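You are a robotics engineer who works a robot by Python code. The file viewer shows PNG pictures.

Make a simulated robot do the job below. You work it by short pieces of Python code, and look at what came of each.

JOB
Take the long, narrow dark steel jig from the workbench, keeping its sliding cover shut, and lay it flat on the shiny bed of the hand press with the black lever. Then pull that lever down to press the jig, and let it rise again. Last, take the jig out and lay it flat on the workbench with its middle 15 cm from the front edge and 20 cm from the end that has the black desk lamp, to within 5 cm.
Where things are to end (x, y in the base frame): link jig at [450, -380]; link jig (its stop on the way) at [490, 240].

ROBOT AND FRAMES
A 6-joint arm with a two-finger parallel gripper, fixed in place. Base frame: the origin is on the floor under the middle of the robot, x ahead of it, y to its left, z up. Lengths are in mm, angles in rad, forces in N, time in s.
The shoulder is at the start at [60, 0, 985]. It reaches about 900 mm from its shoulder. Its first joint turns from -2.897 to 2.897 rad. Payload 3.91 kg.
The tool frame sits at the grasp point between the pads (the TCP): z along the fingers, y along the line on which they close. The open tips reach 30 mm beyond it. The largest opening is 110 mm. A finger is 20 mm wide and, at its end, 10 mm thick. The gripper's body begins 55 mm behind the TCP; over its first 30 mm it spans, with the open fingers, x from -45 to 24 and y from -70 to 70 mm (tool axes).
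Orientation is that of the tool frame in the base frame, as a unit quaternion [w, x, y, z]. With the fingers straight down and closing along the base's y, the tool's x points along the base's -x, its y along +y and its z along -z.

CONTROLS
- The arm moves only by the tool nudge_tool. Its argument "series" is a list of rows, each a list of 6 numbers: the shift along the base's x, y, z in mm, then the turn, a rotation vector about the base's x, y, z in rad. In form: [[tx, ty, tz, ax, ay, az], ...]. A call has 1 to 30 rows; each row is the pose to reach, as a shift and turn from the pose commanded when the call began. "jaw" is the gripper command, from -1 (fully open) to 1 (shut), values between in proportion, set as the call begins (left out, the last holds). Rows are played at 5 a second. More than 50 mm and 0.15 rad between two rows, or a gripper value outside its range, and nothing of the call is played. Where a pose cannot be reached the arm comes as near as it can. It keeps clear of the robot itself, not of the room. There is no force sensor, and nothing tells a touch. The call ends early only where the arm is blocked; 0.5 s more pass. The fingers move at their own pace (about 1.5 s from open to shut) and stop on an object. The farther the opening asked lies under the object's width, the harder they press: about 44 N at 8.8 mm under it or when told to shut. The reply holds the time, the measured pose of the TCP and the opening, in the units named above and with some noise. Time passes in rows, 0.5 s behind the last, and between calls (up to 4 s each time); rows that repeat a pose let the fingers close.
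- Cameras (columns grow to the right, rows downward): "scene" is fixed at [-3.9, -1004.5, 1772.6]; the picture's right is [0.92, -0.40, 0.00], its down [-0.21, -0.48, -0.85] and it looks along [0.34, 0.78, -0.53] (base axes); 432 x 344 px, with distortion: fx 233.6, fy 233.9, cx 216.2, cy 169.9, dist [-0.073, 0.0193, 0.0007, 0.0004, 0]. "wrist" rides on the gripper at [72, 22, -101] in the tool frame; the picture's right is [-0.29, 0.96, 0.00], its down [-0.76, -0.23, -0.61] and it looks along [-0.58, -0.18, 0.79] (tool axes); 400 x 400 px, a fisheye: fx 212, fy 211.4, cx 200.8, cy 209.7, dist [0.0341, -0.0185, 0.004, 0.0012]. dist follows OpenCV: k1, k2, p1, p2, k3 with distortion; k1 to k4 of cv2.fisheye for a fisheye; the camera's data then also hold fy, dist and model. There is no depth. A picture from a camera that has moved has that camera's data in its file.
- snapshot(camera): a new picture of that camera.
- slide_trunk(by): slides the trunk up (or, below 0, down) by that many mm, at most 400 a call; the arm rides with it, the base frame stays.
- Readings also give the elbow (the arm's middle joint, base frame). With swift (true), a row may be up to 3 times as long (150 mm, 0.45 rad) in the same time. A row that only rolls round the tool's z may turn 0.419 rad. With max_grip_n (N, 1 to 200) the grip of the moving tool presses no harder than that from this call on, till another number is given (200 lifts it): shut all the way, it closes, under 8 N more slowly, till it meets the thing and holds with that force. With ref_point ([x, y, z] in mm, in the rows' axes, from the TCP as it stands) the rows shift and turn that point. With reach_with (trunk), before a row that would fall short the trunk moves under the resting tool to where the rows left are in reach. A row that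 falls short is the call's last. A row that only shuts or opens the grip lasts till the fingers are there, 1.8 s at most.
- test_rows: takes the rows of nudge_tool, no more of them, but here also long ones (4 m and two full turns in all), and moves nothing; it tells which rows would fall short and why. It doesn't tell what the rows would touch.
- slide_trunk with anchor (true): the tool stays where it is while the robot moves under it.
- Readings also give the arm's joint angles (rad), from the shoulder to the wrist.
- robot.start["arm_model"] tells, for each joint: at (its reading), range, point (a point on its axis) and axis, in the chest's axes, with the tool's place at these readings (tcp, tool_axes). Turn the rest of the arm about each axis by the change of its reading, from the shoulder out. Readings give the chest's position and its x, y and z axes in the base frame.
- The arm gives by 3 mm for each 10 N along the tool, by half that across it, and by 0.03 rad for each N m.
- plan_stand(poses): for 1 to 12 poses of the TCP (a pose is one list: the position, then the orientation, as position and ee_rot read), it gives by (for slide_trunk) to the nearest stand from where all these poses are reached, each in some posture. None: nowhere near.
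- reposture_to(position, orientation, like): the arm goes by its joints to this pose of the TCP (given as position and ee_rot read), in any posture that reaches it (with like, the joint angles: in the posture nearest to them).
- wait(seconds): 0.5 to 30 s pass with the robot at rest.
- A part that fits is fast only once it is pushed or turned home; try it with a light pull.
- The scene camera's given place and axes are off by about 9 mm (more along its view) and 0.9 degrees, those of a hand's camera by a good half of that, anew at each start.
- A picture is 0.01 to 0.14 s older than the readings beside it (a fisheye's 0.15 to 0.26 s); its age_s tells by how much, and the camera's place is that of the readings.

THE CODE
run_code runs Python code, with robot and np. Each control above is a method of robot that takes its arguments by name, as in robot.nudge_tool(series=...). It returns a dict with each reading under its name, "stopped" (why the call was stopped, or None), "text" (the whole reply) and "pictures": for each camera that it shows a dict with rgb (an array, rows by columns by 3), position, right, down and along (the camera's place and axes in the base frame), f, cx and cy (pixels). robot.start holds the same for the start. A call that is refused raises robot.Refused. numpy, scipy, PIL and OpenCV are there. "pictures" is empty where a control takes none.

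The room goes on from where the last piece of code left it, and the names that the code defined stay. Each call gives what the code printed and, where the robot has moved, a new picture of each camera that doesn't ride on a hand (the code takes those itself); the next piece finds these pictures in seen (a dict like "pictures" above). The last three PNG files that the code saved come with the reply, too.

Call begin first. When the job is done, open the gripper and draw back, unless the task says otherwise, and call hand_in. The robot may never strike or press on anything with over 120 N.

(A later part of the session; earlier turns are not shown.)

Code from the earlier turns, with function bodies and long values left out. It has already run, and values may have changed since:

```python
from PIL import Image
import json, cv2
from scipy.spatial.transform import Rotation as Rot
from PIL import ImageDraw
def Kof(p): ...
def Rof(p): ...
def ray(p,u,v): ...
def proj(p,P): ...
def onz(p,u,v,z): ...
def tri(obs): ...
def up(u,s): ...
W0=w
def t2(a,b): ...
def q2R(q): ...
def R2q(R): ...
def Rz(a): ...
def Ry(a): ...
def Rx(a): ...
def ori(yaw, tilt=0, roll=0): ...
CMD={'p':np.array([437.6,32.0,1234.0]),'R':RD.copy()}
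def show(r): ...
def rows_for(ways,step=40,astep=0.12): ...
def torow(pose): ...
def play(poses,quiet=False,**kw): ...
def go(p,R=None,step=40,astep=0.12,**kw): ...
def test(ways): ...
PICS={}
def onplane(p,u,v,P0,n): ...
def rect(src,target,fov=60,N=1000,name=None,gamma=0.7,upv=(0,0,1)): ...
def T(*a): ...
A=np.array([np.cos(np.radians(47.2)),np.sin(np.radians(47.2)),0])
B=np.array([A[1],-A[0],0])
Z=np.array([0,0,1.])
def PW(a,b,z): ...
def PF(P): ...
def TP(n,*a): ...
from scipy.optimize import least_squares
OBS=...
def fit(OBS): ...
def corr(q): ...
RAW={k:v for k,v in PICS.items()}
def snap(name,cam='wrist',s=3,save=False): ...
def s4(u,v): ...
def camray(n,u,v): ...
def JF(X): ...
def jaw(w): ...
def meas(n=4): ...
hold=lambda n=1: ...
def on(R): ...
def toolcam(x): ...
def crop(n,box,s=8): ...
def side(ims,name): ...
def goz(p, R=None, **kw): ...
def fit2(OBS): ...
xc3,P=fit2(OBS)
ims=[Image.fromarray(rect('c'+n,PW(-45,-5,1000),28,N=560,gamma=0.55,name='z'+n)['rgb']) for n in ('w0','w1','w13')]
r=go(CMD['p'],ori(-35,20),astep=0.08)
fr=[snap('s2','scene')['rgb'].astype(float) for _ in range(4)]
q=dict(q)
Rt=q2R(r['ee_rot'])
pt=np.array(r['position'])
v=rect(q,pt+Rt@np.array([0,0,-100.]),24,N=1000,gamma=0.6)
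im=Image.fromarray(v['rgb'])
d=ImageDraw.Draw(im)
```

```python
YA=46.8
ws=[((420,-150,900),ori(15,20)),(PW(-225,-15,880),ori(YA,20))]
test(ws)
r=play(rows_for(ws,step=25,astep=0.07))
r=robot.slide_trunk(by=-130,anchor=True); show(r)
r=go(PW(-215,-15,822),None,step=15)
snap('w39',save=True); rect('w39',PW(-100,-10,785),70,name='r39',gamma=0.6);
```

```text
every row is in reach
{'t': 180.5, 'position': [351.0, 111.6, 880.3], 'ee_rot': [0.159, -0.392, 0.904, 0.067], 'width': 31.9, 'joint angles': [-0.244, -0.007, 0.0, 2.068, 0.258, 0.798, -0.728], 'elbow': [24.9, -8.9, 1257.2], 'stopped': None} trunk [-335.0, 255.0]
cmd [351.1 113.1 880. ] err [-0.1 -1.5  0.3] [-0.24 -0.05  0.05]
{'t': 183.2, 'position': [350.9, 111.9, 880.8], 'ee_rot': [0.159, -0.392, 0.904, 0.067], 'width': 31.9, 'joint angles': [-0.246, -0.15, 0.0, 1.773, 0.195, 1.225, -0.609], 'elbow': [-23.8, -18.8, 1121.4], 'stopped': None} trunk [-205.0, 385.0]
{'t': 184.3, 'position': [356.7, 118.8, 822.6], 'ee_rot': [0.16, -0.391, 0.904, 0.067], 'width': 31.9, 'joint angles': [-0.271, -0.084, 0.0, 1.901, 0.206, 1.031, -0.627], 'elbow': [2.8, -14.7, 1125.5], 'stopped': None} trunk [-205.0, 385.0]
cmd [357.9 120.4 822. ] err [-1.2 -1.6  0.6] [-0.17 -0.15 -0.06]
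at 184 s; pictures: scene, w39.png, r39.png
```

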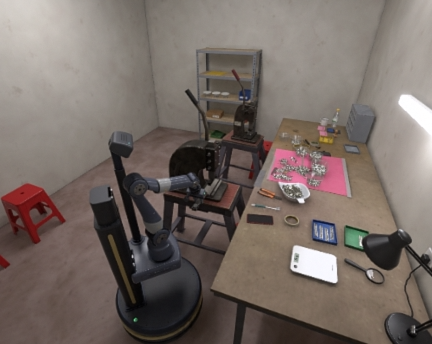

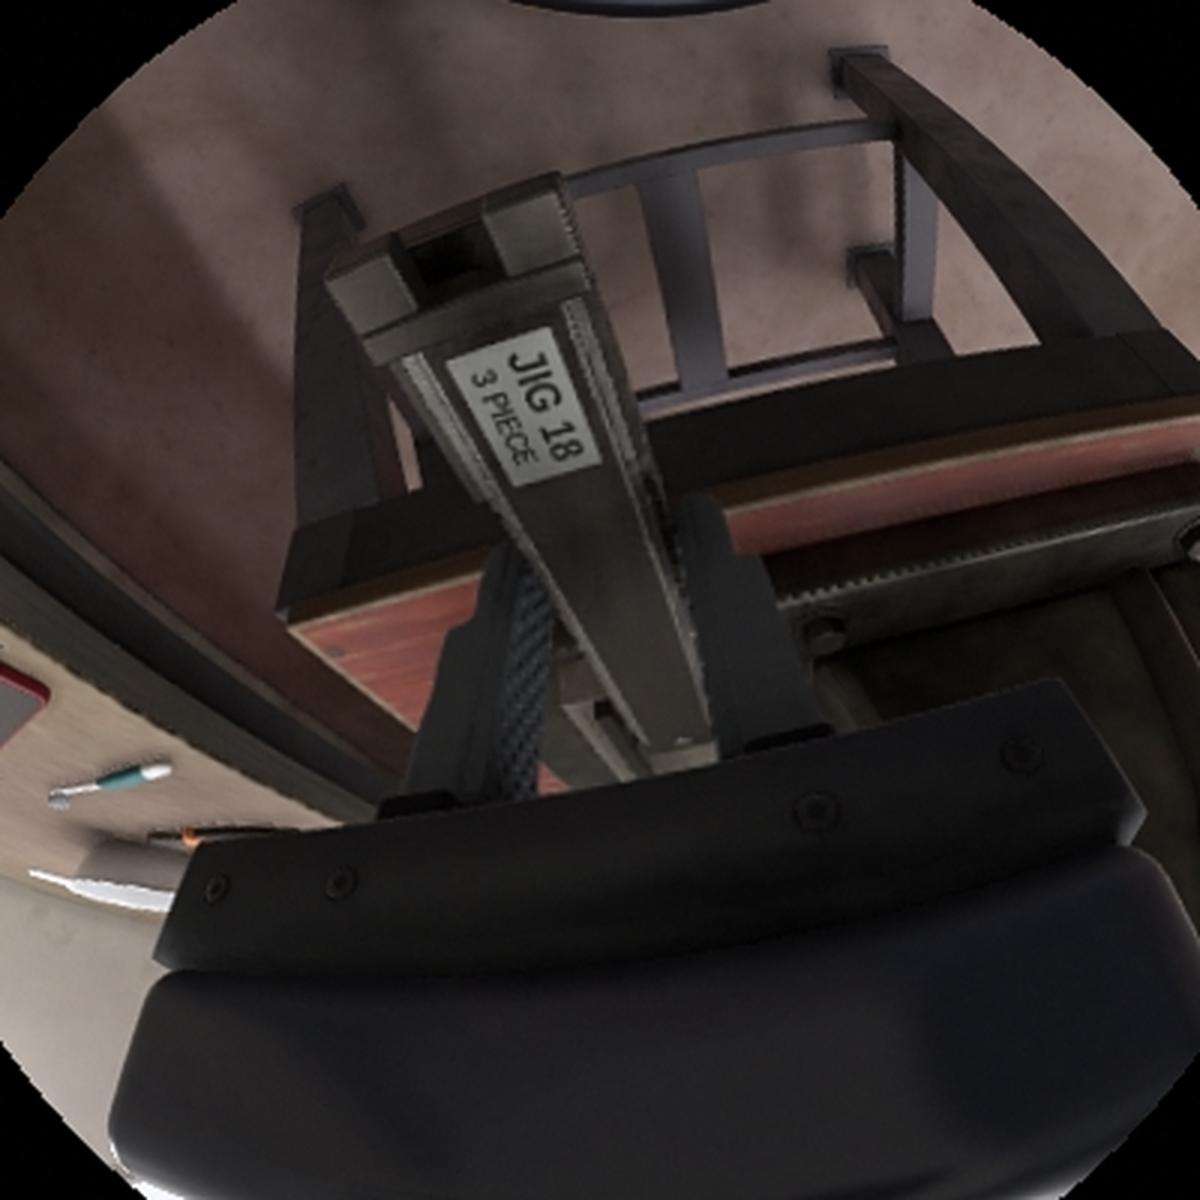

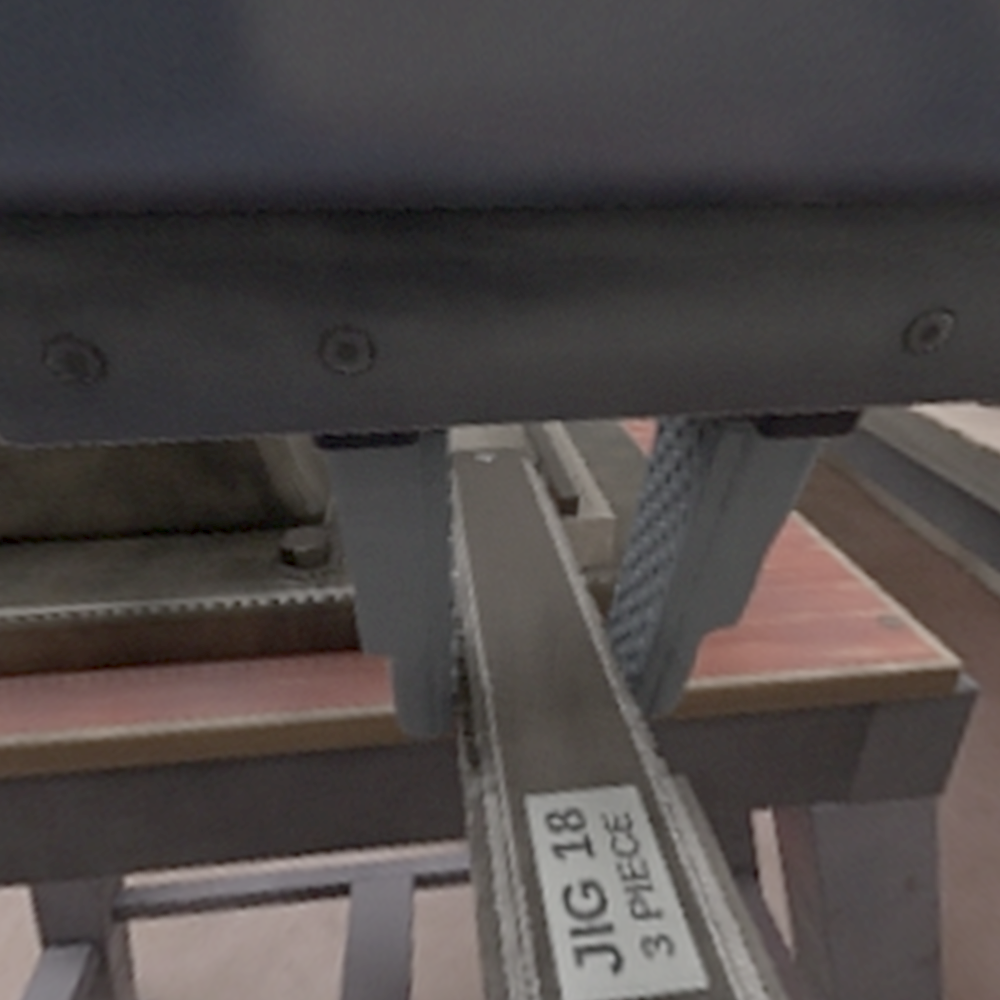

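```python
print(PF(onz(PICS['r39'],613,517,771.6)),PF(onz(PICS['r39'],562,514,771.6)),PF(onz(PICS['r39'],577,514,771.6)))
print(PF(onplane(PICS['r39'],613,517,PW(-89,0,0),A)),PF(onplane(PICS['r39'],562,514,PW(-88.5,0,0),A)))
r=go(PW(-130,-16,817),None,step=12)
snap('w40'); rect('w40',PW(-100,-10,785),70,name='r40',gamma=0.6);
```

```text
[-92.   32.9 771.6] [-87.3  14.8 771.6] [-88.   20.3 771.6]
[-89.   33.8 770. ] [-88.5  14.6 772.2]
{'t': 186.4, 'position': [413.7, 183.8, 817.2], 'ee_rot': [0.159, -0.392, 0.904, 0.067], 'width': 31.9, 'joint angles': [-0.408, 0.131, 0.0, 1.716, 0.161, 0.979, -0.478], 'elbow': [77.4, 7.6, 1131.4], 'stopped': None} trunk [-205.0, 385.0]
cmd [414.9 183.5 817. ] err [-1.2  0.3  0.2] [-0.24 -0.05  0.05]
at 186 s; pictures: scene, r40.png
```

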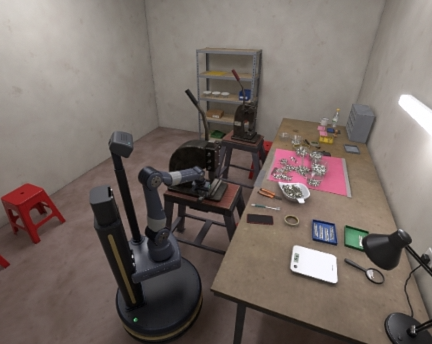

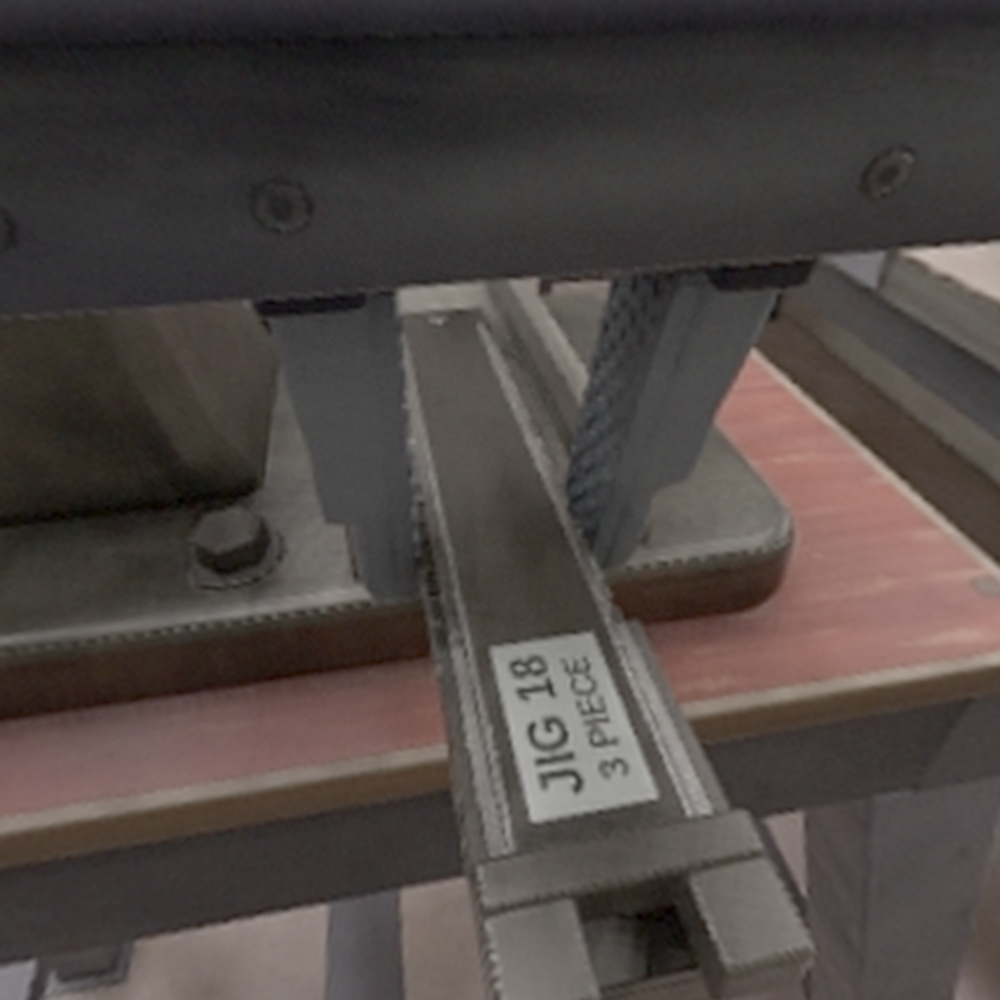

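```python
r=go(PW(-85,-18,814),None,step=8)
snap('w41'); rect('w41',PW(-90,-10,780),70,name='r41',gamma=0.6);
for z in (809,806.5,804.5,803):
    r=go(PW(-85,-18,z),None,quiet=True); print(z,PF(r['position']),np.degrees(Rot.from_matrix(q2R(r['ee_rot'])@CMD['R'].T).as_rotvec()).round(2))
    if r['position'][2]-z>2.5: break
snap('w42'); rect('w42',PW(-90,-10,780),70,name='r42',gamma=0.6);
```

```text
{'t': 188.1, 'position': [443.6, 216.8, 812.6], 'ee_rot': [0.159, -0.392, 0.904, 0.067], 'width': 31.9, 'joint angles': [-0.459, 0.241, 0.0, 1.602, 0.141, 0.972, -0.419], 'elbow': [110.2, 24.0, 1126.6], 'stopped': None} trunk [-205.0, 385.0]
cmd [444.  217.9 814. ] err [-0.4 -1.1 -1.4] [-0.24 -0.05  0.05]
809 [-86.  -18.4 811.6] [-0.32 -0.09 -0.07]
at 189 s; pictures: scene, r41.png, r42.png
```

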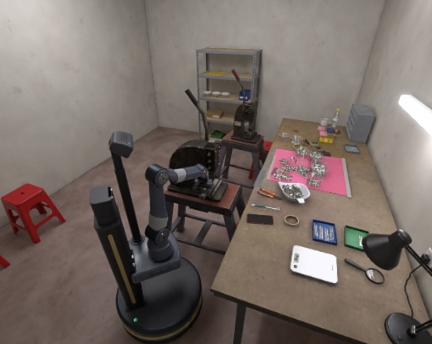

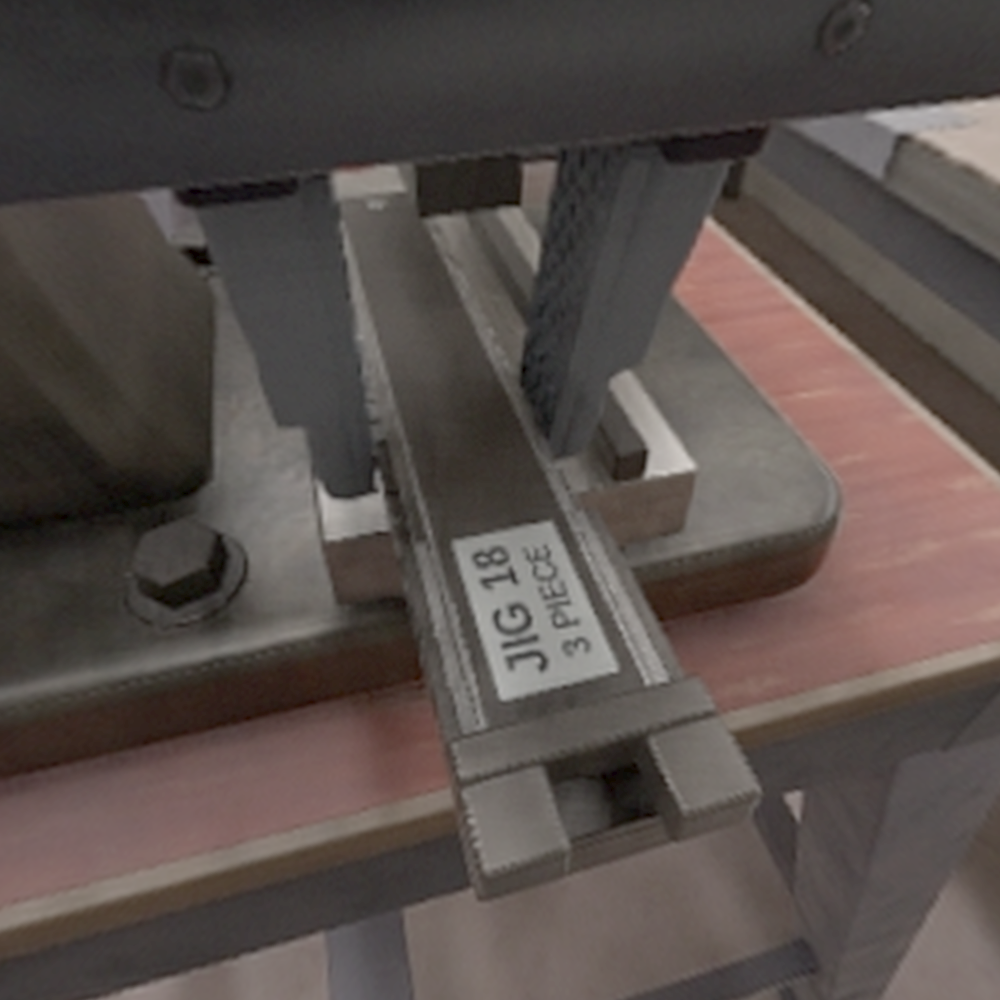

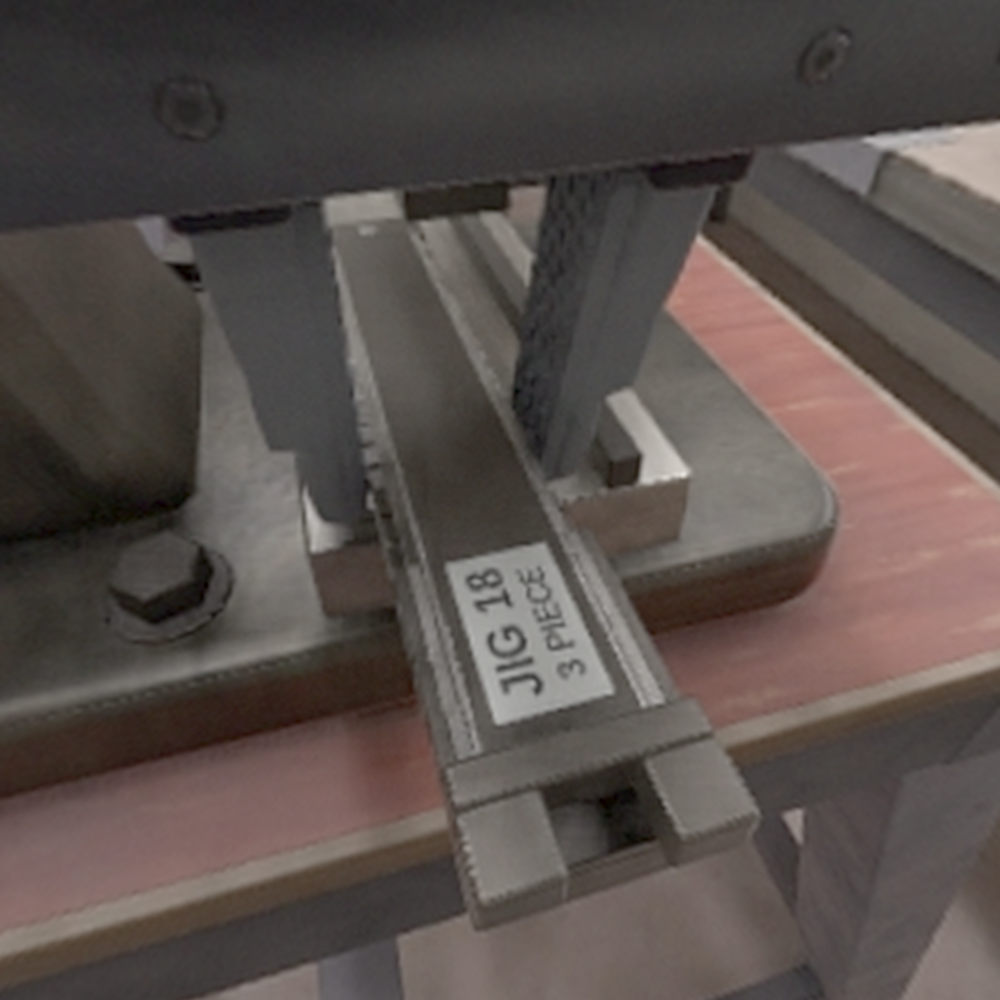

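```python
def flow(n0,n1,pts,win=21):
    g0=cv2.cvtColor(PICS[n0]['rgb'],cv2.COLOR_RGB2GRAY);g1=cv2.cvtColor(PICS[n1]['rgb'],cv2.COLOR_RGB2GRAY)
    g1=np.clip(g1.astype(float)*g0.mean()/g1.mean(),0,255).astype(np.uint8)
    p0=np.array(pts,np.float32).reshape(-1,1,2)
    p1,st,_=cv2.calcOpticalFlowPyrLK(g0,g1,p0,None,winSize=(win,win),maxLevel=2)
    return (p1-p0).reshape(-1,2).round(2).tolist()
def r2w(rn,wn,u,v):
    o,d=ray(PICS[rn],u,v); return proj(PICS[wn],o+d*100)[0]
fp=[r2w('r42','w42',160,575),r2w('r42','w42',660,480),r2w('r42','w42',530,640)]
print('41->42',flow('w42','w41',fp))
for i,z in enumerate((807,805,803,801.5)):
    r=go(PW(-85,-18,z),None,quiet=True); snap('t%d'%i)
    print(z,PF(r['position']),np.degrees(Rot.from_matrix(q2R(r['ee_rot'])@CMD['R'].T).as_rotvec()).round(2),flow('w42','t%d'%i,fp))
    if r['position'][2]-z>3.5: break
```

```text
41->42 [[-2.359999895095825, -3.180000066757202], [0.18000000715255737, -4.090000152587891], [0.009999999776482582, 0.0]]
807 [-85.6 -18.1 807.3] [-0.32 -0.09 -0.07] [[-0.25, 1.5800000429153442], [-0.5899999737739563, 1.7200000286102295], [0.009999999776482582, -0.0]]
805 [-86.2 -17.4 805.7] [-0.03 -0.21 -0.05] [[0.5299999713897705, 2.509999990463257], [-0.5, 2.890000104904175], [0.009999999776482582, 0.0]]
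803 [-86.1 -17.3 805.6] [ 0.12 -0.27 -0.04] [[0.9200000166893005, 2.9100000858306885], [-0.5699999928474426, 3.5199999809265137], [0.009999999776482582, -0.05000000074505806]]
801.5 [-86.  -17.2 805.6] [ 0.03 -0.06 -0.02] [[0.8100000023841858, 2.809999942779541], [-0.6200000047683716, 3.619999885559082], [-0.0, -0.05000000074505806]]
at 191 s; pictures: scene
```

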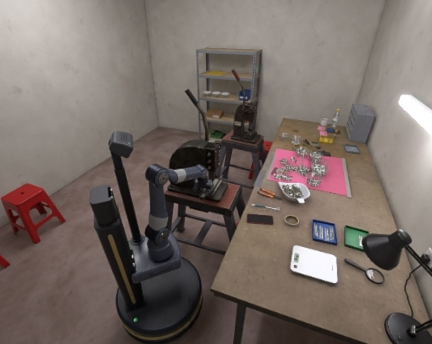

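```python
r=go(PW(-85,-18,805.5),None)
r=play(hold(3),jaw=jaw(38))
tz=CMD['R'][:,2]
r=go(CMD['p']-tz*30,None,step=8)
r=go(PW(-143,-18,835),None,step=15,jaw=jaw(60))
snap('w43'); rect('w43',PW(-70,-10,780),70,name='r43',gamma=0.6);
```

```text
{'t': 191.6, 'position': [443.8, 216.5, 805.7], 'ee_rot': [0.161, -0.391, 0.904, 0.068], 'width': 31.9, 'joint angles': [-0.457, 0.248, 0.0, 1.62, 0.148, 0.948, -0.428], 'elbow': [115.3, 28.2, 1125.9], 'stopped': None} trunk [-205.0, 385.0]
cmd [444.  217.9 805.5] err [-0.2 -1.4  0.2] [-0.03 -0.21 -0.05]
{'t': 192.7, 'position': [444.0, 216.8, 806.2], 'ee_rot': [0.159, -0.391, 0.904, 0.067], 'width': 38.1, 'joint angles': [-0.459, 0.251, 0.0, 1.614, 0.145, 0.951, -0.424], 'elbow': [116.2, 29.4, 1123.7], 'stopped': None} trunk [-205.0, 385.0]
cmd [444.  217.9 805.5] err [-0.  -1.1  0.7] [-0.22 -0.05 -0.05]
{'t': 193.8, 'position': [436.0, 209.3, 834.6], 'ee_rot': [0.16, -0.391, 0.904, 0.067], 'width': 38.1, 'joint angles': [-0.449, 0.197, 0.0, 1.588, 0.141, 1.031, -0.422], 'elbow': [98.2, 20.6, 1131.2], 'stopped': None} trunk [-205.0, 385.0]
cmd [437.  210.4 833.7] err [-1.  -1.1  0.9] [-0.17 -0.15 -0.06]
{'t': 195.1, 'position': [402.9, 174.3, 836.5], 'ee_rot': [0.16, -0.392, 0.903, 0.068], 'width': 60.0, 'joint angles': [-0.394, 0.077, 0.0, 1.712, 0.161, 1.037, -0.483], 'elbow': [57.5, -4.6, 1131.7], 'stopped': None} trunk [-205.0, 385.0]
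cmd [404.6 175.3 835. ] err [-1.7 -1.   1.5] [-0.08 -0.13  0.11]
at 195 s; pictures: scene, r43.png
```

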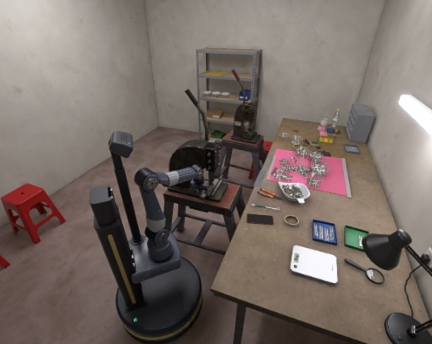

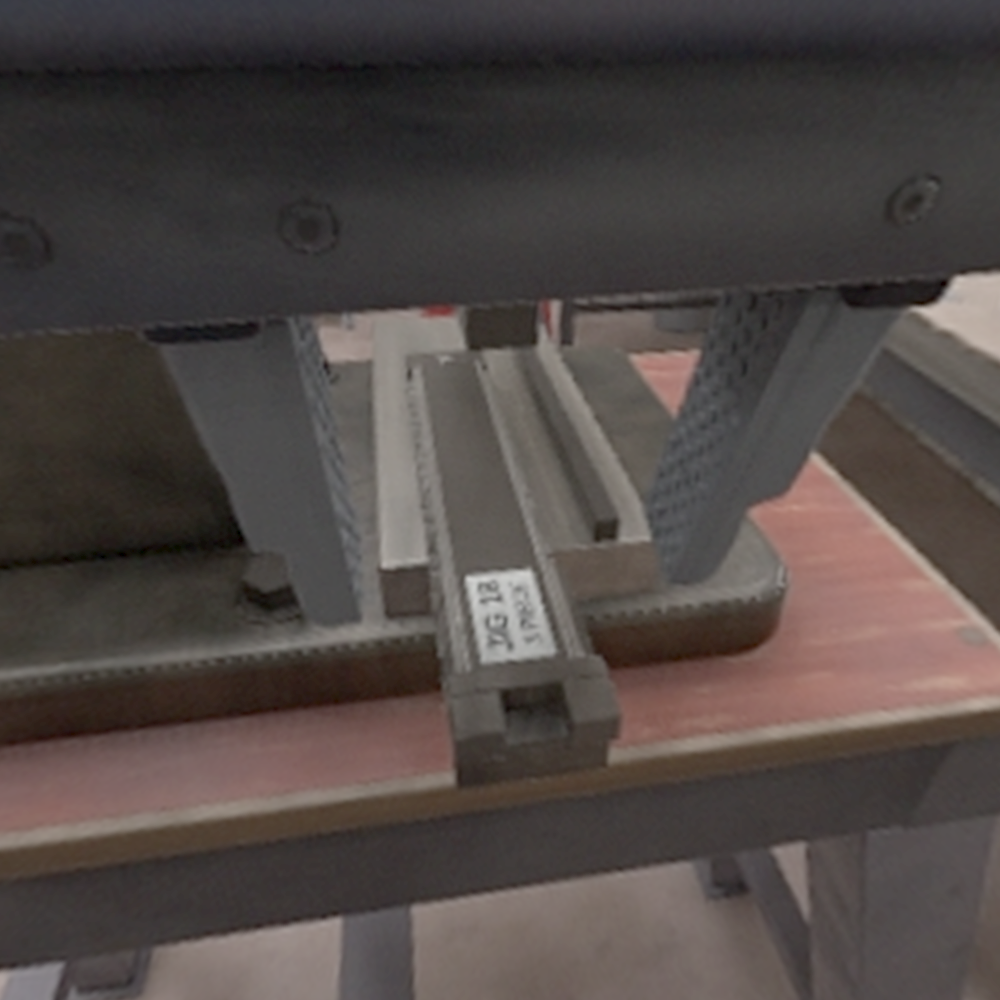

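```python
for nm,uv,z in [('dot',(446,358),787),('lab',(464,574),790),('lab',(531,568),790),('lab',(481,664),790),('lab',(556,654),790),('botL',(458,787),772),('botR',(607,765),772),('rail',(596,540),772),('bedL',(381,569),772)]:
    print(nm,PF(onz(PICS['r43'],*uv,z)))
r=go(PW(-144,-18,804.5),None,step=10)
r=play(hold(6),jaw=1)
snap('w44')
r=go(PW(-112.5,-5,805.0),None,step=4)
snap('w45'); rect('w45',PW(-70,-10,780),70,name='r45',gamma=0.6);
side([crop(n,(150,125,270,275),4) for n in ('w44','w45')],'c.png')
```

```text
dot [ 22.7 -17.1 787. ]
lab [-114.5  -25.9  790. ]
lab [-114.8   -9.3  790. ]
lab [-143.9  -25.8  790. ]
lab [-143.7   -9.5  790. ]
botL [-160.1  -33.1  772. ]
botR [-159.9   -1.3  772. ]
rail [-84.4  17.2 772. ]
bedL [-87.7 -47.2 772. ]
{'t': 196.1, 'position': [402.5, 173.0, 806.3], 'ee_rot': [0.159, -0.391, 0.904, 0.067], 'width': 60.0, 'joint angles': [-0.393, 0.106, 0.0, 1.778, 0.171, 0.944, -0.503], 'elbow': [67.2, 2.9, 1129.9], 'stopped': None} trunk [-205.0, 385.0]
cmd [404.  174.6 804.5] err [-1.5 -1.6  1.8] [-0.22 -0.05 -0.05]
{'t': 198.1, 'position': [402.4, 173.1, 806.3], 'ee_rot': [0.159, -0.391, 0.904, 0.067], 'width': 31.8, 'joint angles': [-0.394, 0.105, 0.0, 1.78, 0.171, 0.942, -0.503], 'elbow': [67.2, 2.9, 1129.9], 'stopped': None} trunk [-205.0, 385.0]
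cmd [404.  174.6 804.5] err [-1.6 -1.5  1.8] [-0.22 -0.05 -0.05]
{'t': 200.2, 'position': [433.9, 188.1, 805.3], 'ee_rot': [0.156, -0.393, 0.904, 0.068], 'width': 31.8, 'joint angles': [-0.398, 0.199, 0.0, 1.677, 0.168, 0.958, -0.496], 'elbow': [99.2, 13.7, 1128.7], 'stopped': None} trunk [-205.0, 385.0]
cmd [434.9 188.9 805. ] err [-1.  -0.8  0.3] [-0.29  0.29  0.2 ]
at 200 s; pictures: scene, r45.png, c.png
```

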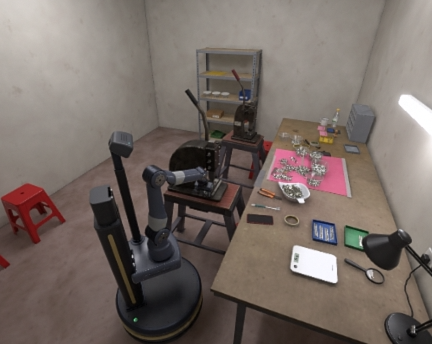

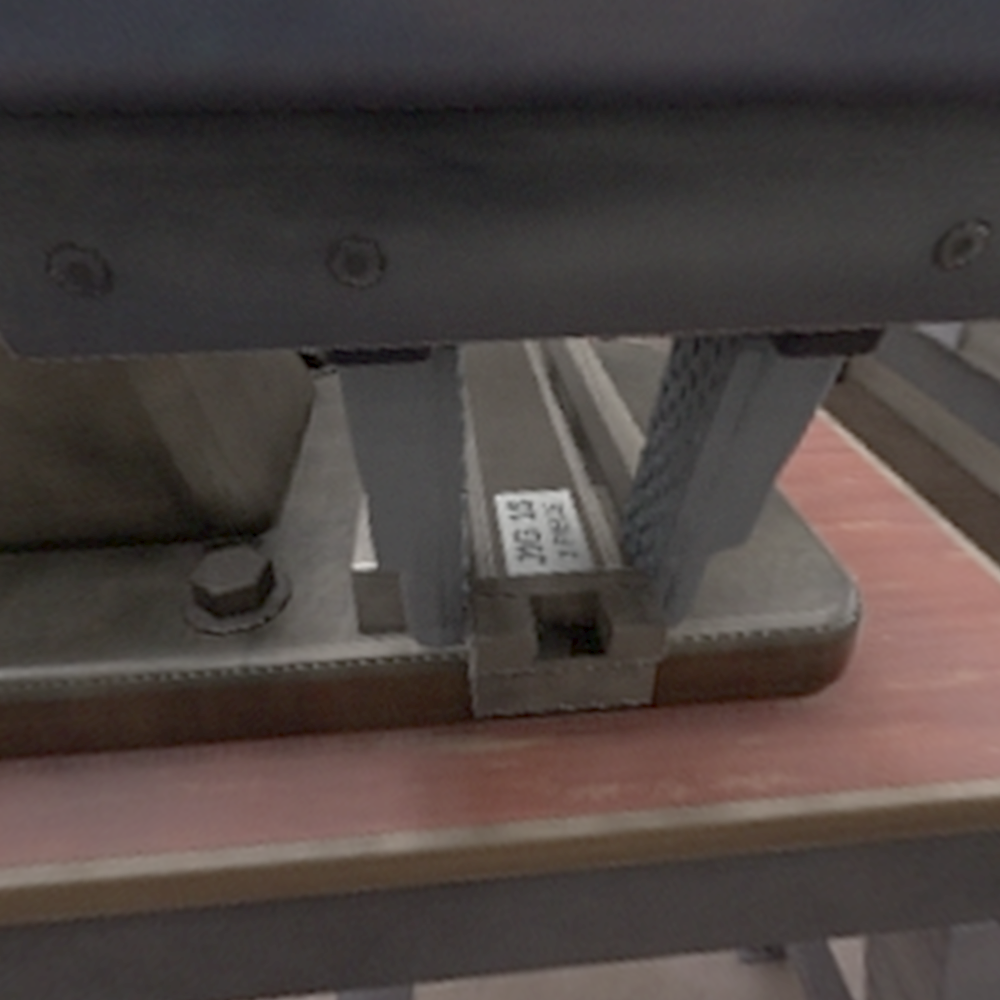

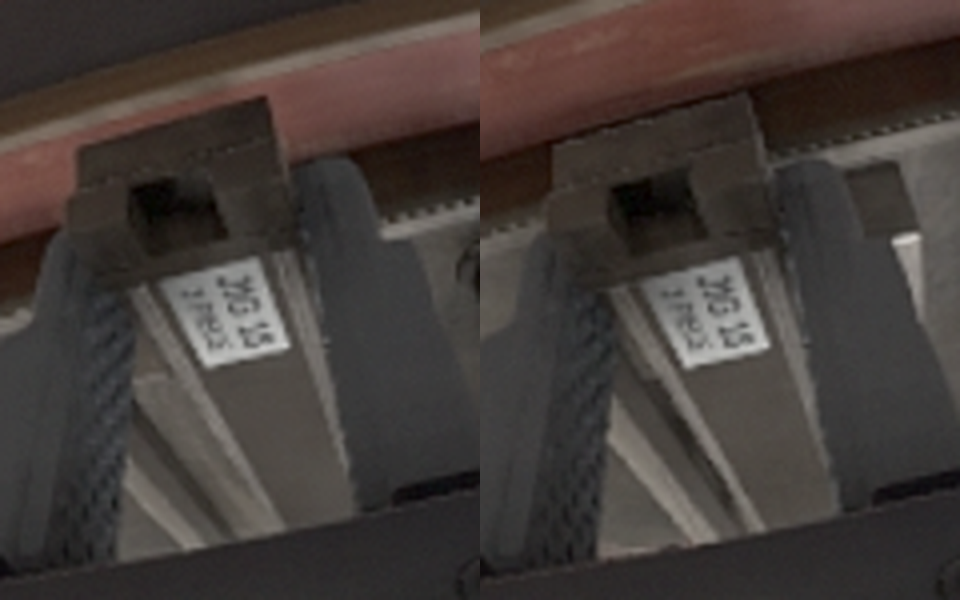

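```python
r=play(hold(3),jaw=jaw(44))
r=go(CMD['p']-tz*35,None,step=10)
r=go(PW(-150,-5,855),ori(YA,35),step=15,jaw=-1)
snap('w46'); rect('w46',PW(-50,-5,785),55,name='r46',gamma=0.6);
r=play(rows_for([(PW(-200,60,900),ori(60,35)),(PW(-130,150,890),ori(100,35))]))
snap('w47'); rect('w47',PW(-30,-5,790),55,name='r47',gamma=0.6);
```

```text
{'t': 201.2, 'position': [434.2, 188.2, 805.5], 'ee_rot': [0.159, -0.392, 0.903, 0.07], 'width': 43.7, 'joint angles': [-0.394, 0.197, 0.0, 1.681, 0.175, 0.951, -0.503], 'elbow': [99.9, 16.2, 1127.6], 'stopped': None} trunk [-205.0, 385.0]
cmd [434.9 188.9 805. ] err [-0.7 -0.7  0.5] [0.08 0.06 0.15]
{'t': 202.8, 'position': [425.8, 178.1, 837.8], 'ee_rot': [0.159, -0.392, 0.903, 0.07], 'width': 43.7, 'joint angles': [-0.38, 0.136, 0.0, 1.644, 0.169, 1.049, -0.499], 'elbow': [74.8, 7.4, 1130.1], 'stopped': None} trunk [-205.0, 385.0]
cmd [426.7 180.1 837.9] err [-0.9 -2.  -0.1] [0.08 0.06 0.15]
{'t': 203.9, 'position': [407.8, 158.9, 855.1], 'ee_rot': [0.275, -0.381, 0.875, 0.118], 'width': 109.9, 'joint angles': [-0.271, -0.035, 0.0, 1.831, 0.405, 0.852, -0.742], 'elbow': [17.3, -11.8, 1129.9], 'stopped': None} trunk [-205.0, 385.0]
cmd [409.4 161.3 855. ] err [-1.6 -2.4  0.1] [-0.25 -0.    0.2 ]
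{'t': 206.8, 'position': [536.3, 71.2, 892.6], 'ee_rot': [-0.192, 0.73, -0.614, -0.23], 'width': 109.9, 'joint angles': [0.093, 0.541, 0.0, 1.038, 0.592, 1.716, -1.794], 'elbow': [220.4, -17.0, 1092.7], 'stopped': None} trunk [-205.0, 385.0]
cmd [536.7  70.7 890. ] err [-0.4  0.5  2.6] [-0.15  0.1  -0.1 ]
at 207 s; pictures: scene, r46.png, r47.png
```

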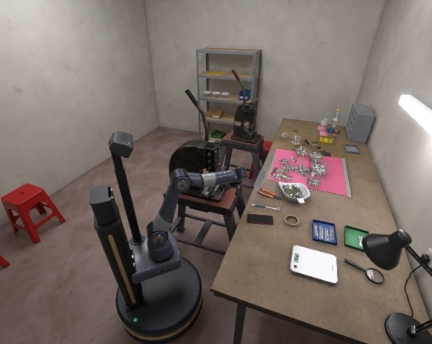

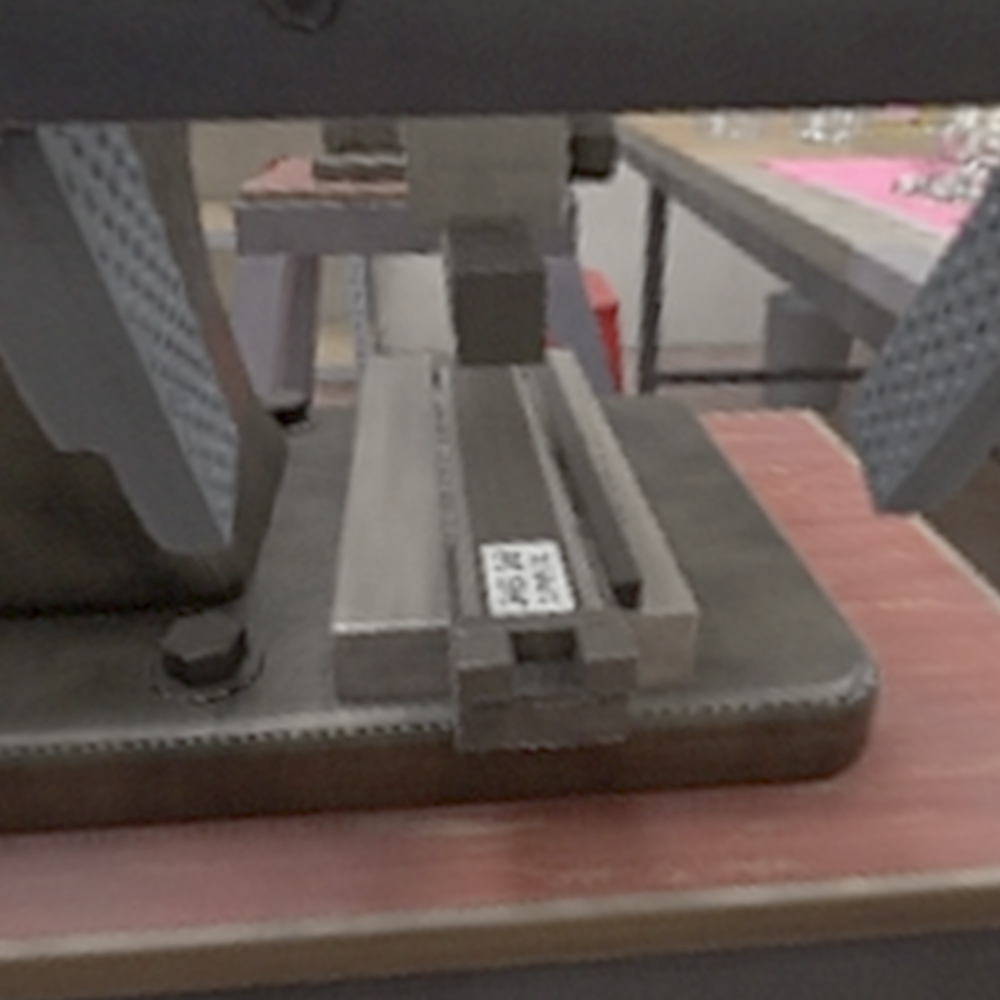

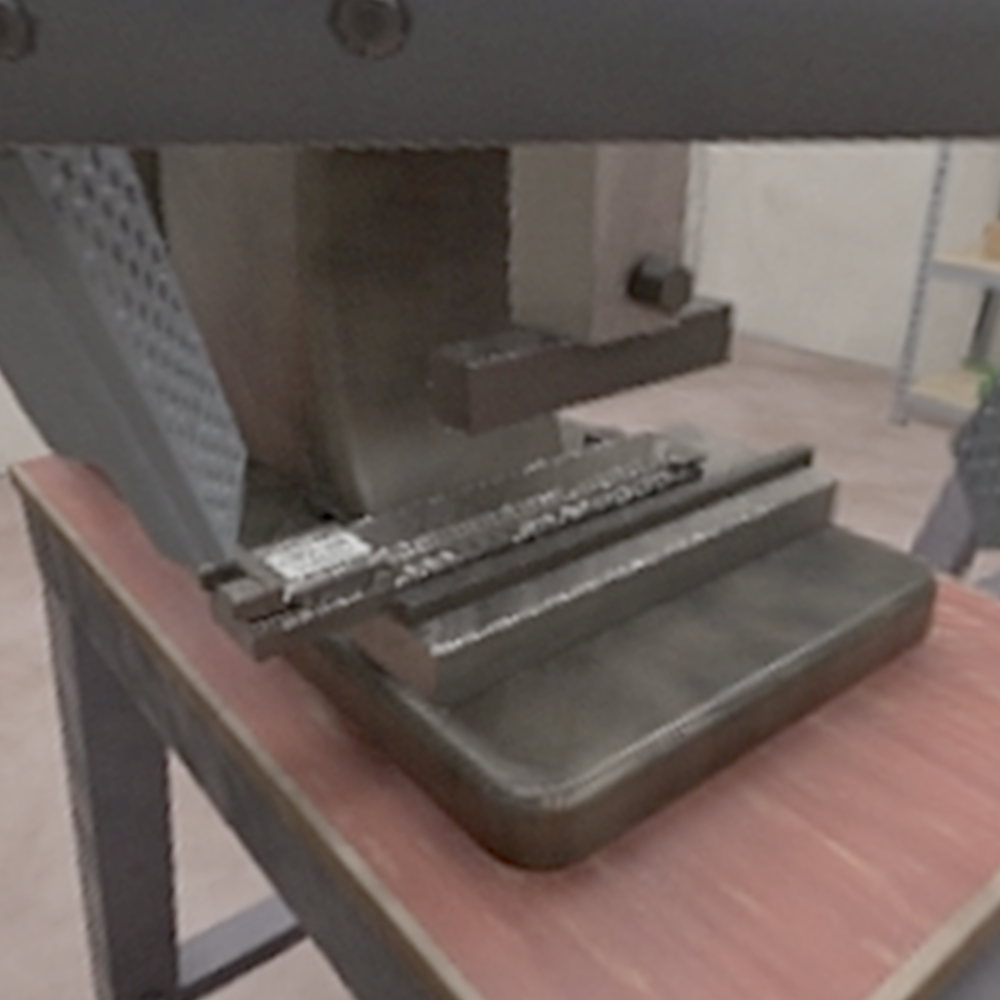

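```python
print('jig', [PF(onz(PICS['r46'],*uv,772)) for uv in [(456,752),(627,743)]], PF(onz(PICS['r47'],258,660,772)),PF(onz(PICS['r47'],706,458,786.5)))
r=play(rows_for([((500,0,1000),ori(70,35)),((470,-20,1150),ori(YA,50))]))
r=robot.slide_trunk(by=115,anchor=True); show(r)
HUB=np.array([-76,1032.]); HG=np.array([-165,1375.])
def lever(th,hub=None,a=88,hg=None):
    hub=HUB if hub is None else hub; hg=HG if hg is None else hg
    t=np.radians(th); d=hg-hub
    b=hub[0]+d[0]*np.cos(t)+d[1]*np.sin(t); z=hub[1]-d[0]*np.sin(t)+d[1]*np.cos(t)
    return PW(a,b,z),ori(47.2,90,-37.5+th)
ws=[(PW(-150,50,1370),ori(47.2,85,-10)),lever(0,a=-20)]
test(ws+[lever(t) for t in range(0,121,15)])
```

```text
jig [array([-128.5,  -20.2,  772. ]), array([-128.9,   12.2,  772. ])] [-128.6    6.8  772. ] [ 61.9   9.7 786.5]
{'t': 209.9, 'position': [470.6, -20.7, 1148.7], 'ee_rot': [0.388, -0.36, 0.832, 0.166], 'width': 109.9, 'joint angles': [0.421, 0.166, 0.0, 0.848, 0.817, 1.698, -0.942], 'elbow': [87.1, -13.6, 1131.5], 'stopped': None} trunk [-205.0, 385.0]
cmd [ 470.  -20. 1150.] err [ 0.6 -0.7 -1.3] [-0.18 -0.08 -0.09]
{'t': 212.2, 'position': [469.3, -21.4, 1147.8], 'ee_rot': [0.388, -0.36, 0.832, 0.166], 'width': 109.9, 'joint angles': [0.422, 0.07, 0.0, 1.304, 0.815, 1.452, -1.206], 'elbow': [57.2, 1.0, 1245.8], 'stopped': None} trunk [-320.0, 270.0]
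every row is in reach
at 212 s; pictures: scene
```

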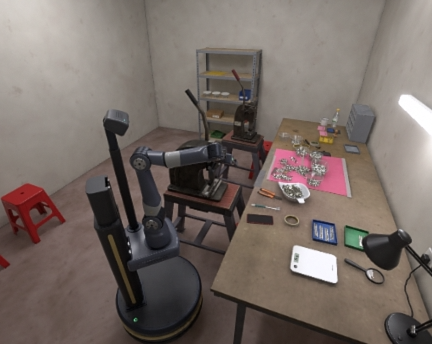

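```python
r=play(rows_for(ws))
snap('w48',save=True); rect('w48',PW(84,-165,1375),70,name='r48');
```

```text
{'t': 216.2, 'position': [381.0, 363.6, 1374.8], 'ee_rot': [0.704, -0.477, 0.523, 0.06], 'width': 109.9, 'joint angles': [-0.866, -0.002, 0.0, 1.084, -0.087, 0.49, -0.576], 'elbow': [39.2, -22.7, 1243.1], 'stopped': None} trunk [-320.0, 270.0]
cmd [ 380.3  365.4 1375. ] err [ 0.7 -1.8 -0.2] [-0.07  0.08  0.04]
at 216 s; pictures: scene, w48.png, r48.png
```

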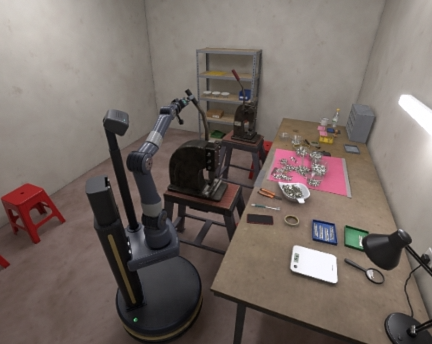

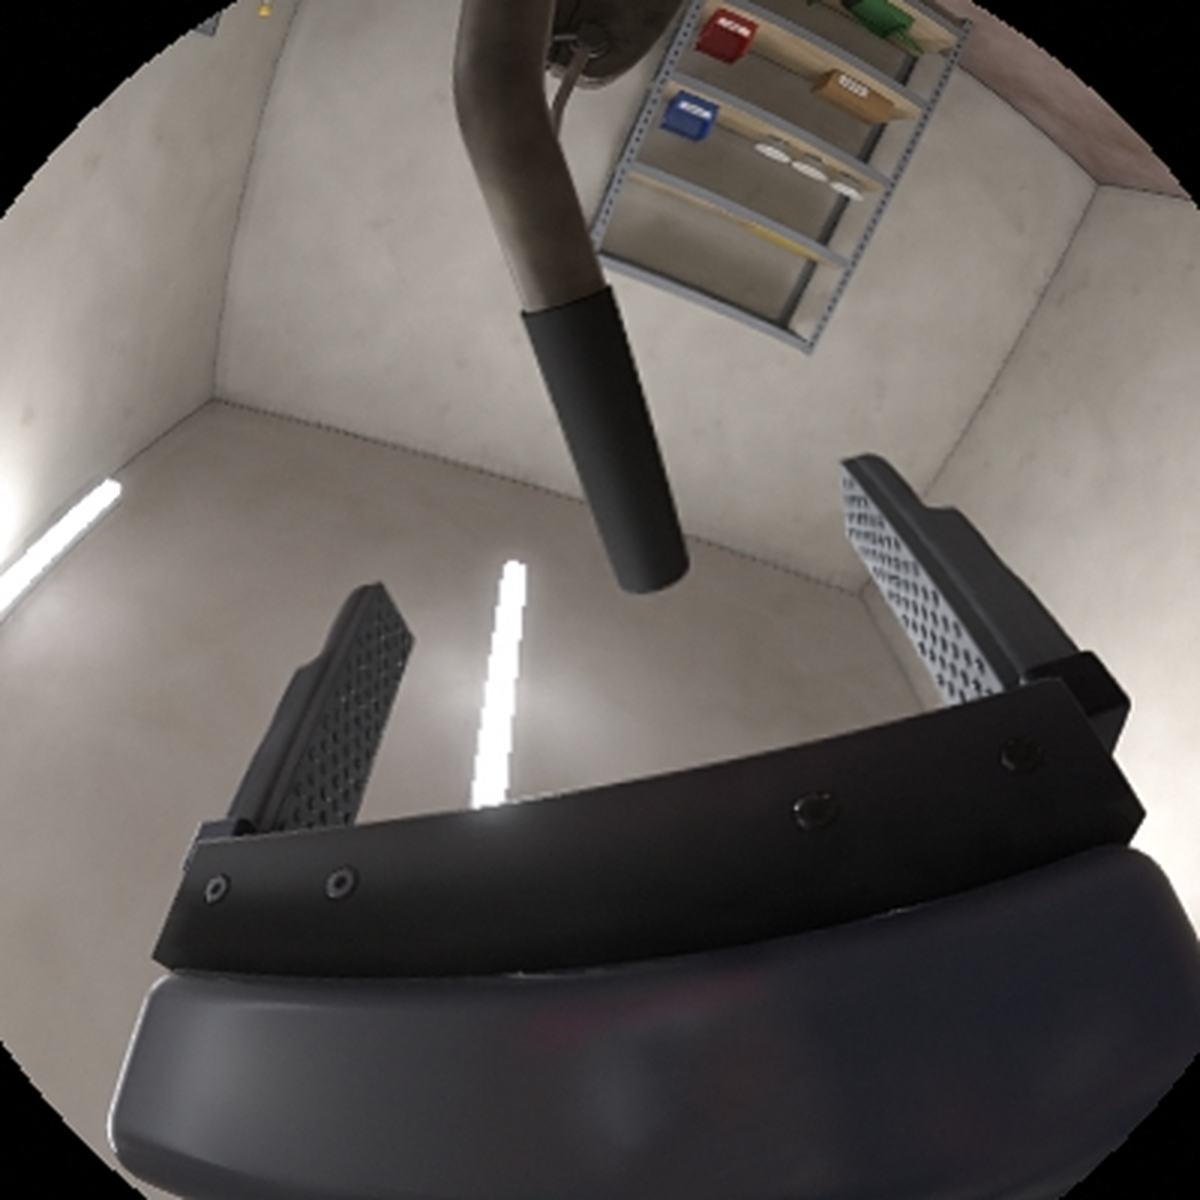

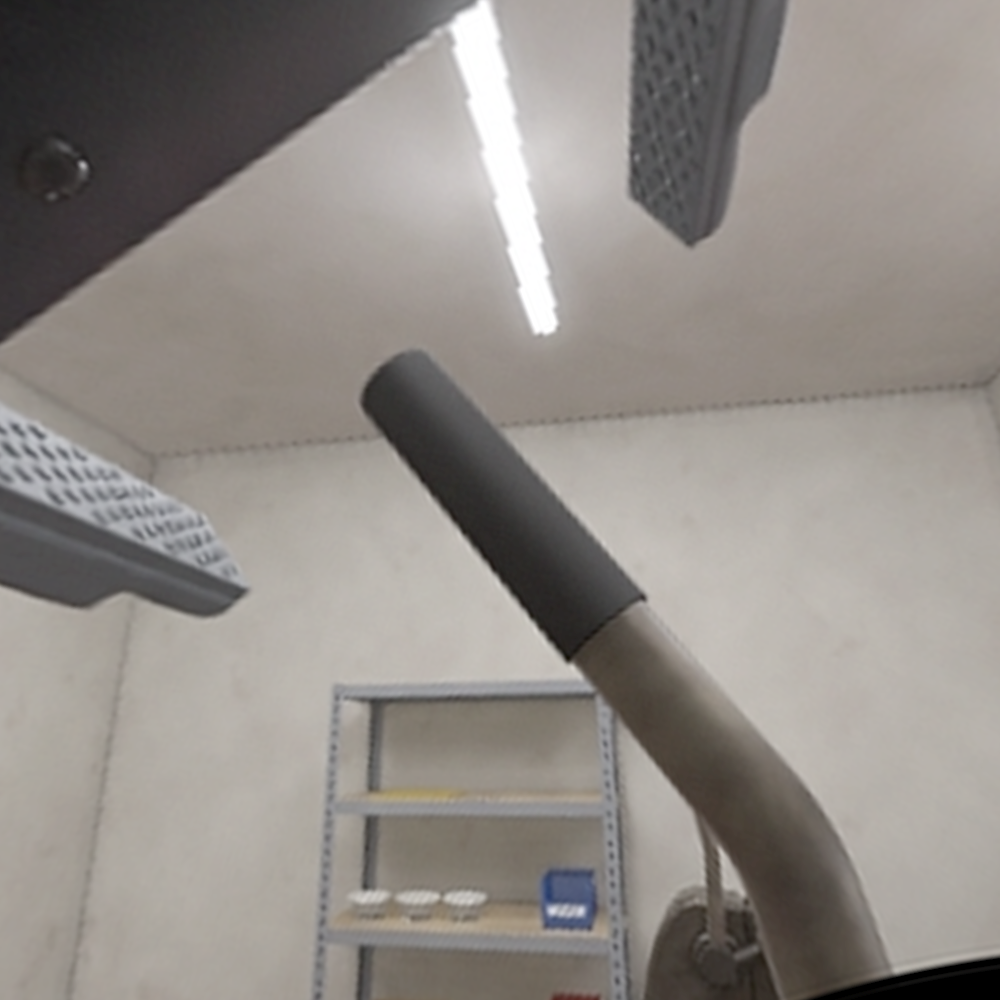

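```python
r=go(*lever(0,a=35),step=20)
snap('w49'); rect('w49',PW(84,-165,1375),80,name='r49');
for uv in [(568,662),(646,599),(362,401),(424,353)]: print(PF(onplane(PICS['r48'],*uv,PW(84,0,0),A)))
```

```text
{'t': 217.9, 'position': [416.5, 404.9, 1376.0], 'ee_rot': [0.704, -0.477, 0.523, 0.06], 'width': 109.9, 'joint angles': [-0.86, 0.145, 0.0, 0.935, -0.077, 0.492, -0.585], 'elbow': [74.4, 14.5, 1243.3], 'stopped': None} trunk [-320.0, 270.0]
cmd [ 417.7  405.8 1375. ] err [-1.2 -0.9  1. ] [-0.07  0.08  0.04]
[  84.  -145.7 1326.3]
[  84.  -123.2 1343.3]
[  84.  -210.8 1411.5]
[  84.  -190.4 1427.7]
at 218 s; pictures: scene, r49.png
```

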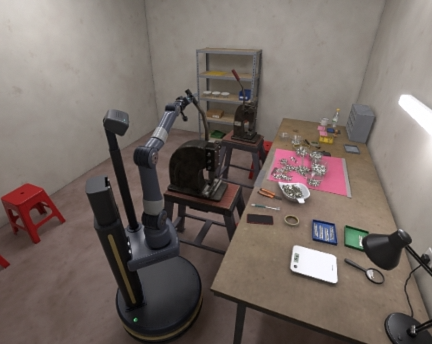

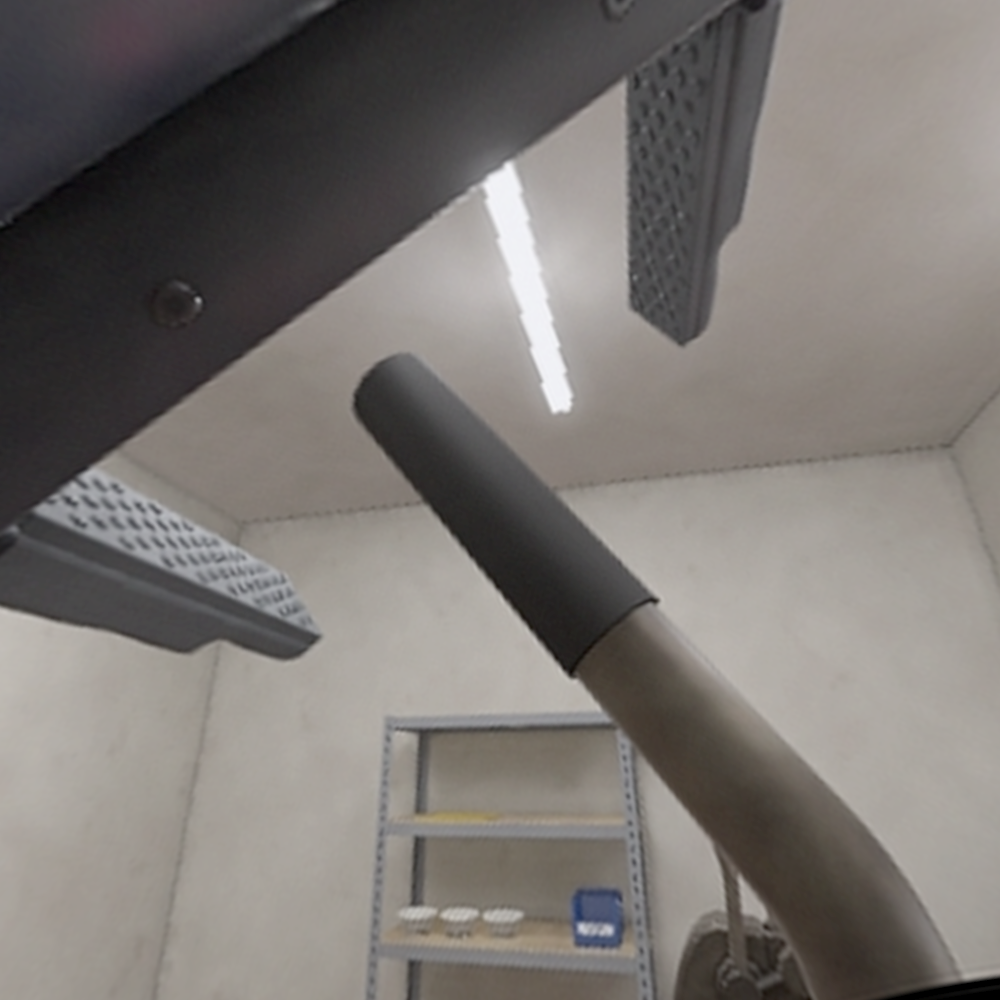

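```python
HG=np.array([-165.6,1375.])
r=go(*lever(0),step=15)
r=play(hold(6),jaw=jaw(32))
snap('L0',save=True)
def lerr(r,th):
    e=np.array(r['position'])-CMD['p']; d=PF(CMD['p'])[1:]-HUB; d=d/np.linalg.norm(d)
    eb=np.array([e@B,e[2]]); 
    return 'th %.1f tang %.1f rad %.1f a %.1f w %.1f rot %s'%(th,eb@np.array([d[1],-d[0]]),eb@d,e@A,r['width'],np.degrees(Rot.from_matrix(CMD['R'].T@q2R(r['ee_rot'])).as_rotvec()).round(1))
for th in (1,2,3):
    r=go(*lever(th),quiet=True); print(lerr(r,th))
    if np.linalg.norm(np.array(r['position'])-CMD['p'])>4.5: break
snap('L1',save=True);
```

```text
{'t': 219.1, 'position': [452.2, 444.7, 1375.5], 'ee_rot': [0.704, -0.476, 0.523, 0.06], 'width': 109.9, 'joint angles': [-0.857, 0.304, 0.0, 0.75, -0.066, 0.52, -0.595], 'elbow': [111.8, 63.5, 1236.6], 'stopped': None} trunk [-320.0, 270.0]
cmd [ 453.3  445.1 1375. ] err [-1.1 -0.4  0.5] [ 0.01  0.08 -0.02]
{'t': 221.5, 'position': [452.0, 444.5, 1375.0], 'ee_rot': [0.703, -0.478, 0.524, 0.059], 'width': 32.1, 'joint angles': [-0.855, 0.304, 0.0, 0.749, -0.063, 0.524, -0.6], 'elbow': [111.1, 62.4, 1236.4], 'stopped': None} trunk [-320.0, 270.0]
cmd [ 453.3  445.1 1375. ] err [-1.3 -0.6  0. ] [-0.28  0.15 -0.03]
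th 1.0 tang -6.1 rad 0.0 a -1.1 w 33.3 rot [-0.6 -0.1 -0.2]
at 222 s; pictures: scene, L0.png, L1.png
```

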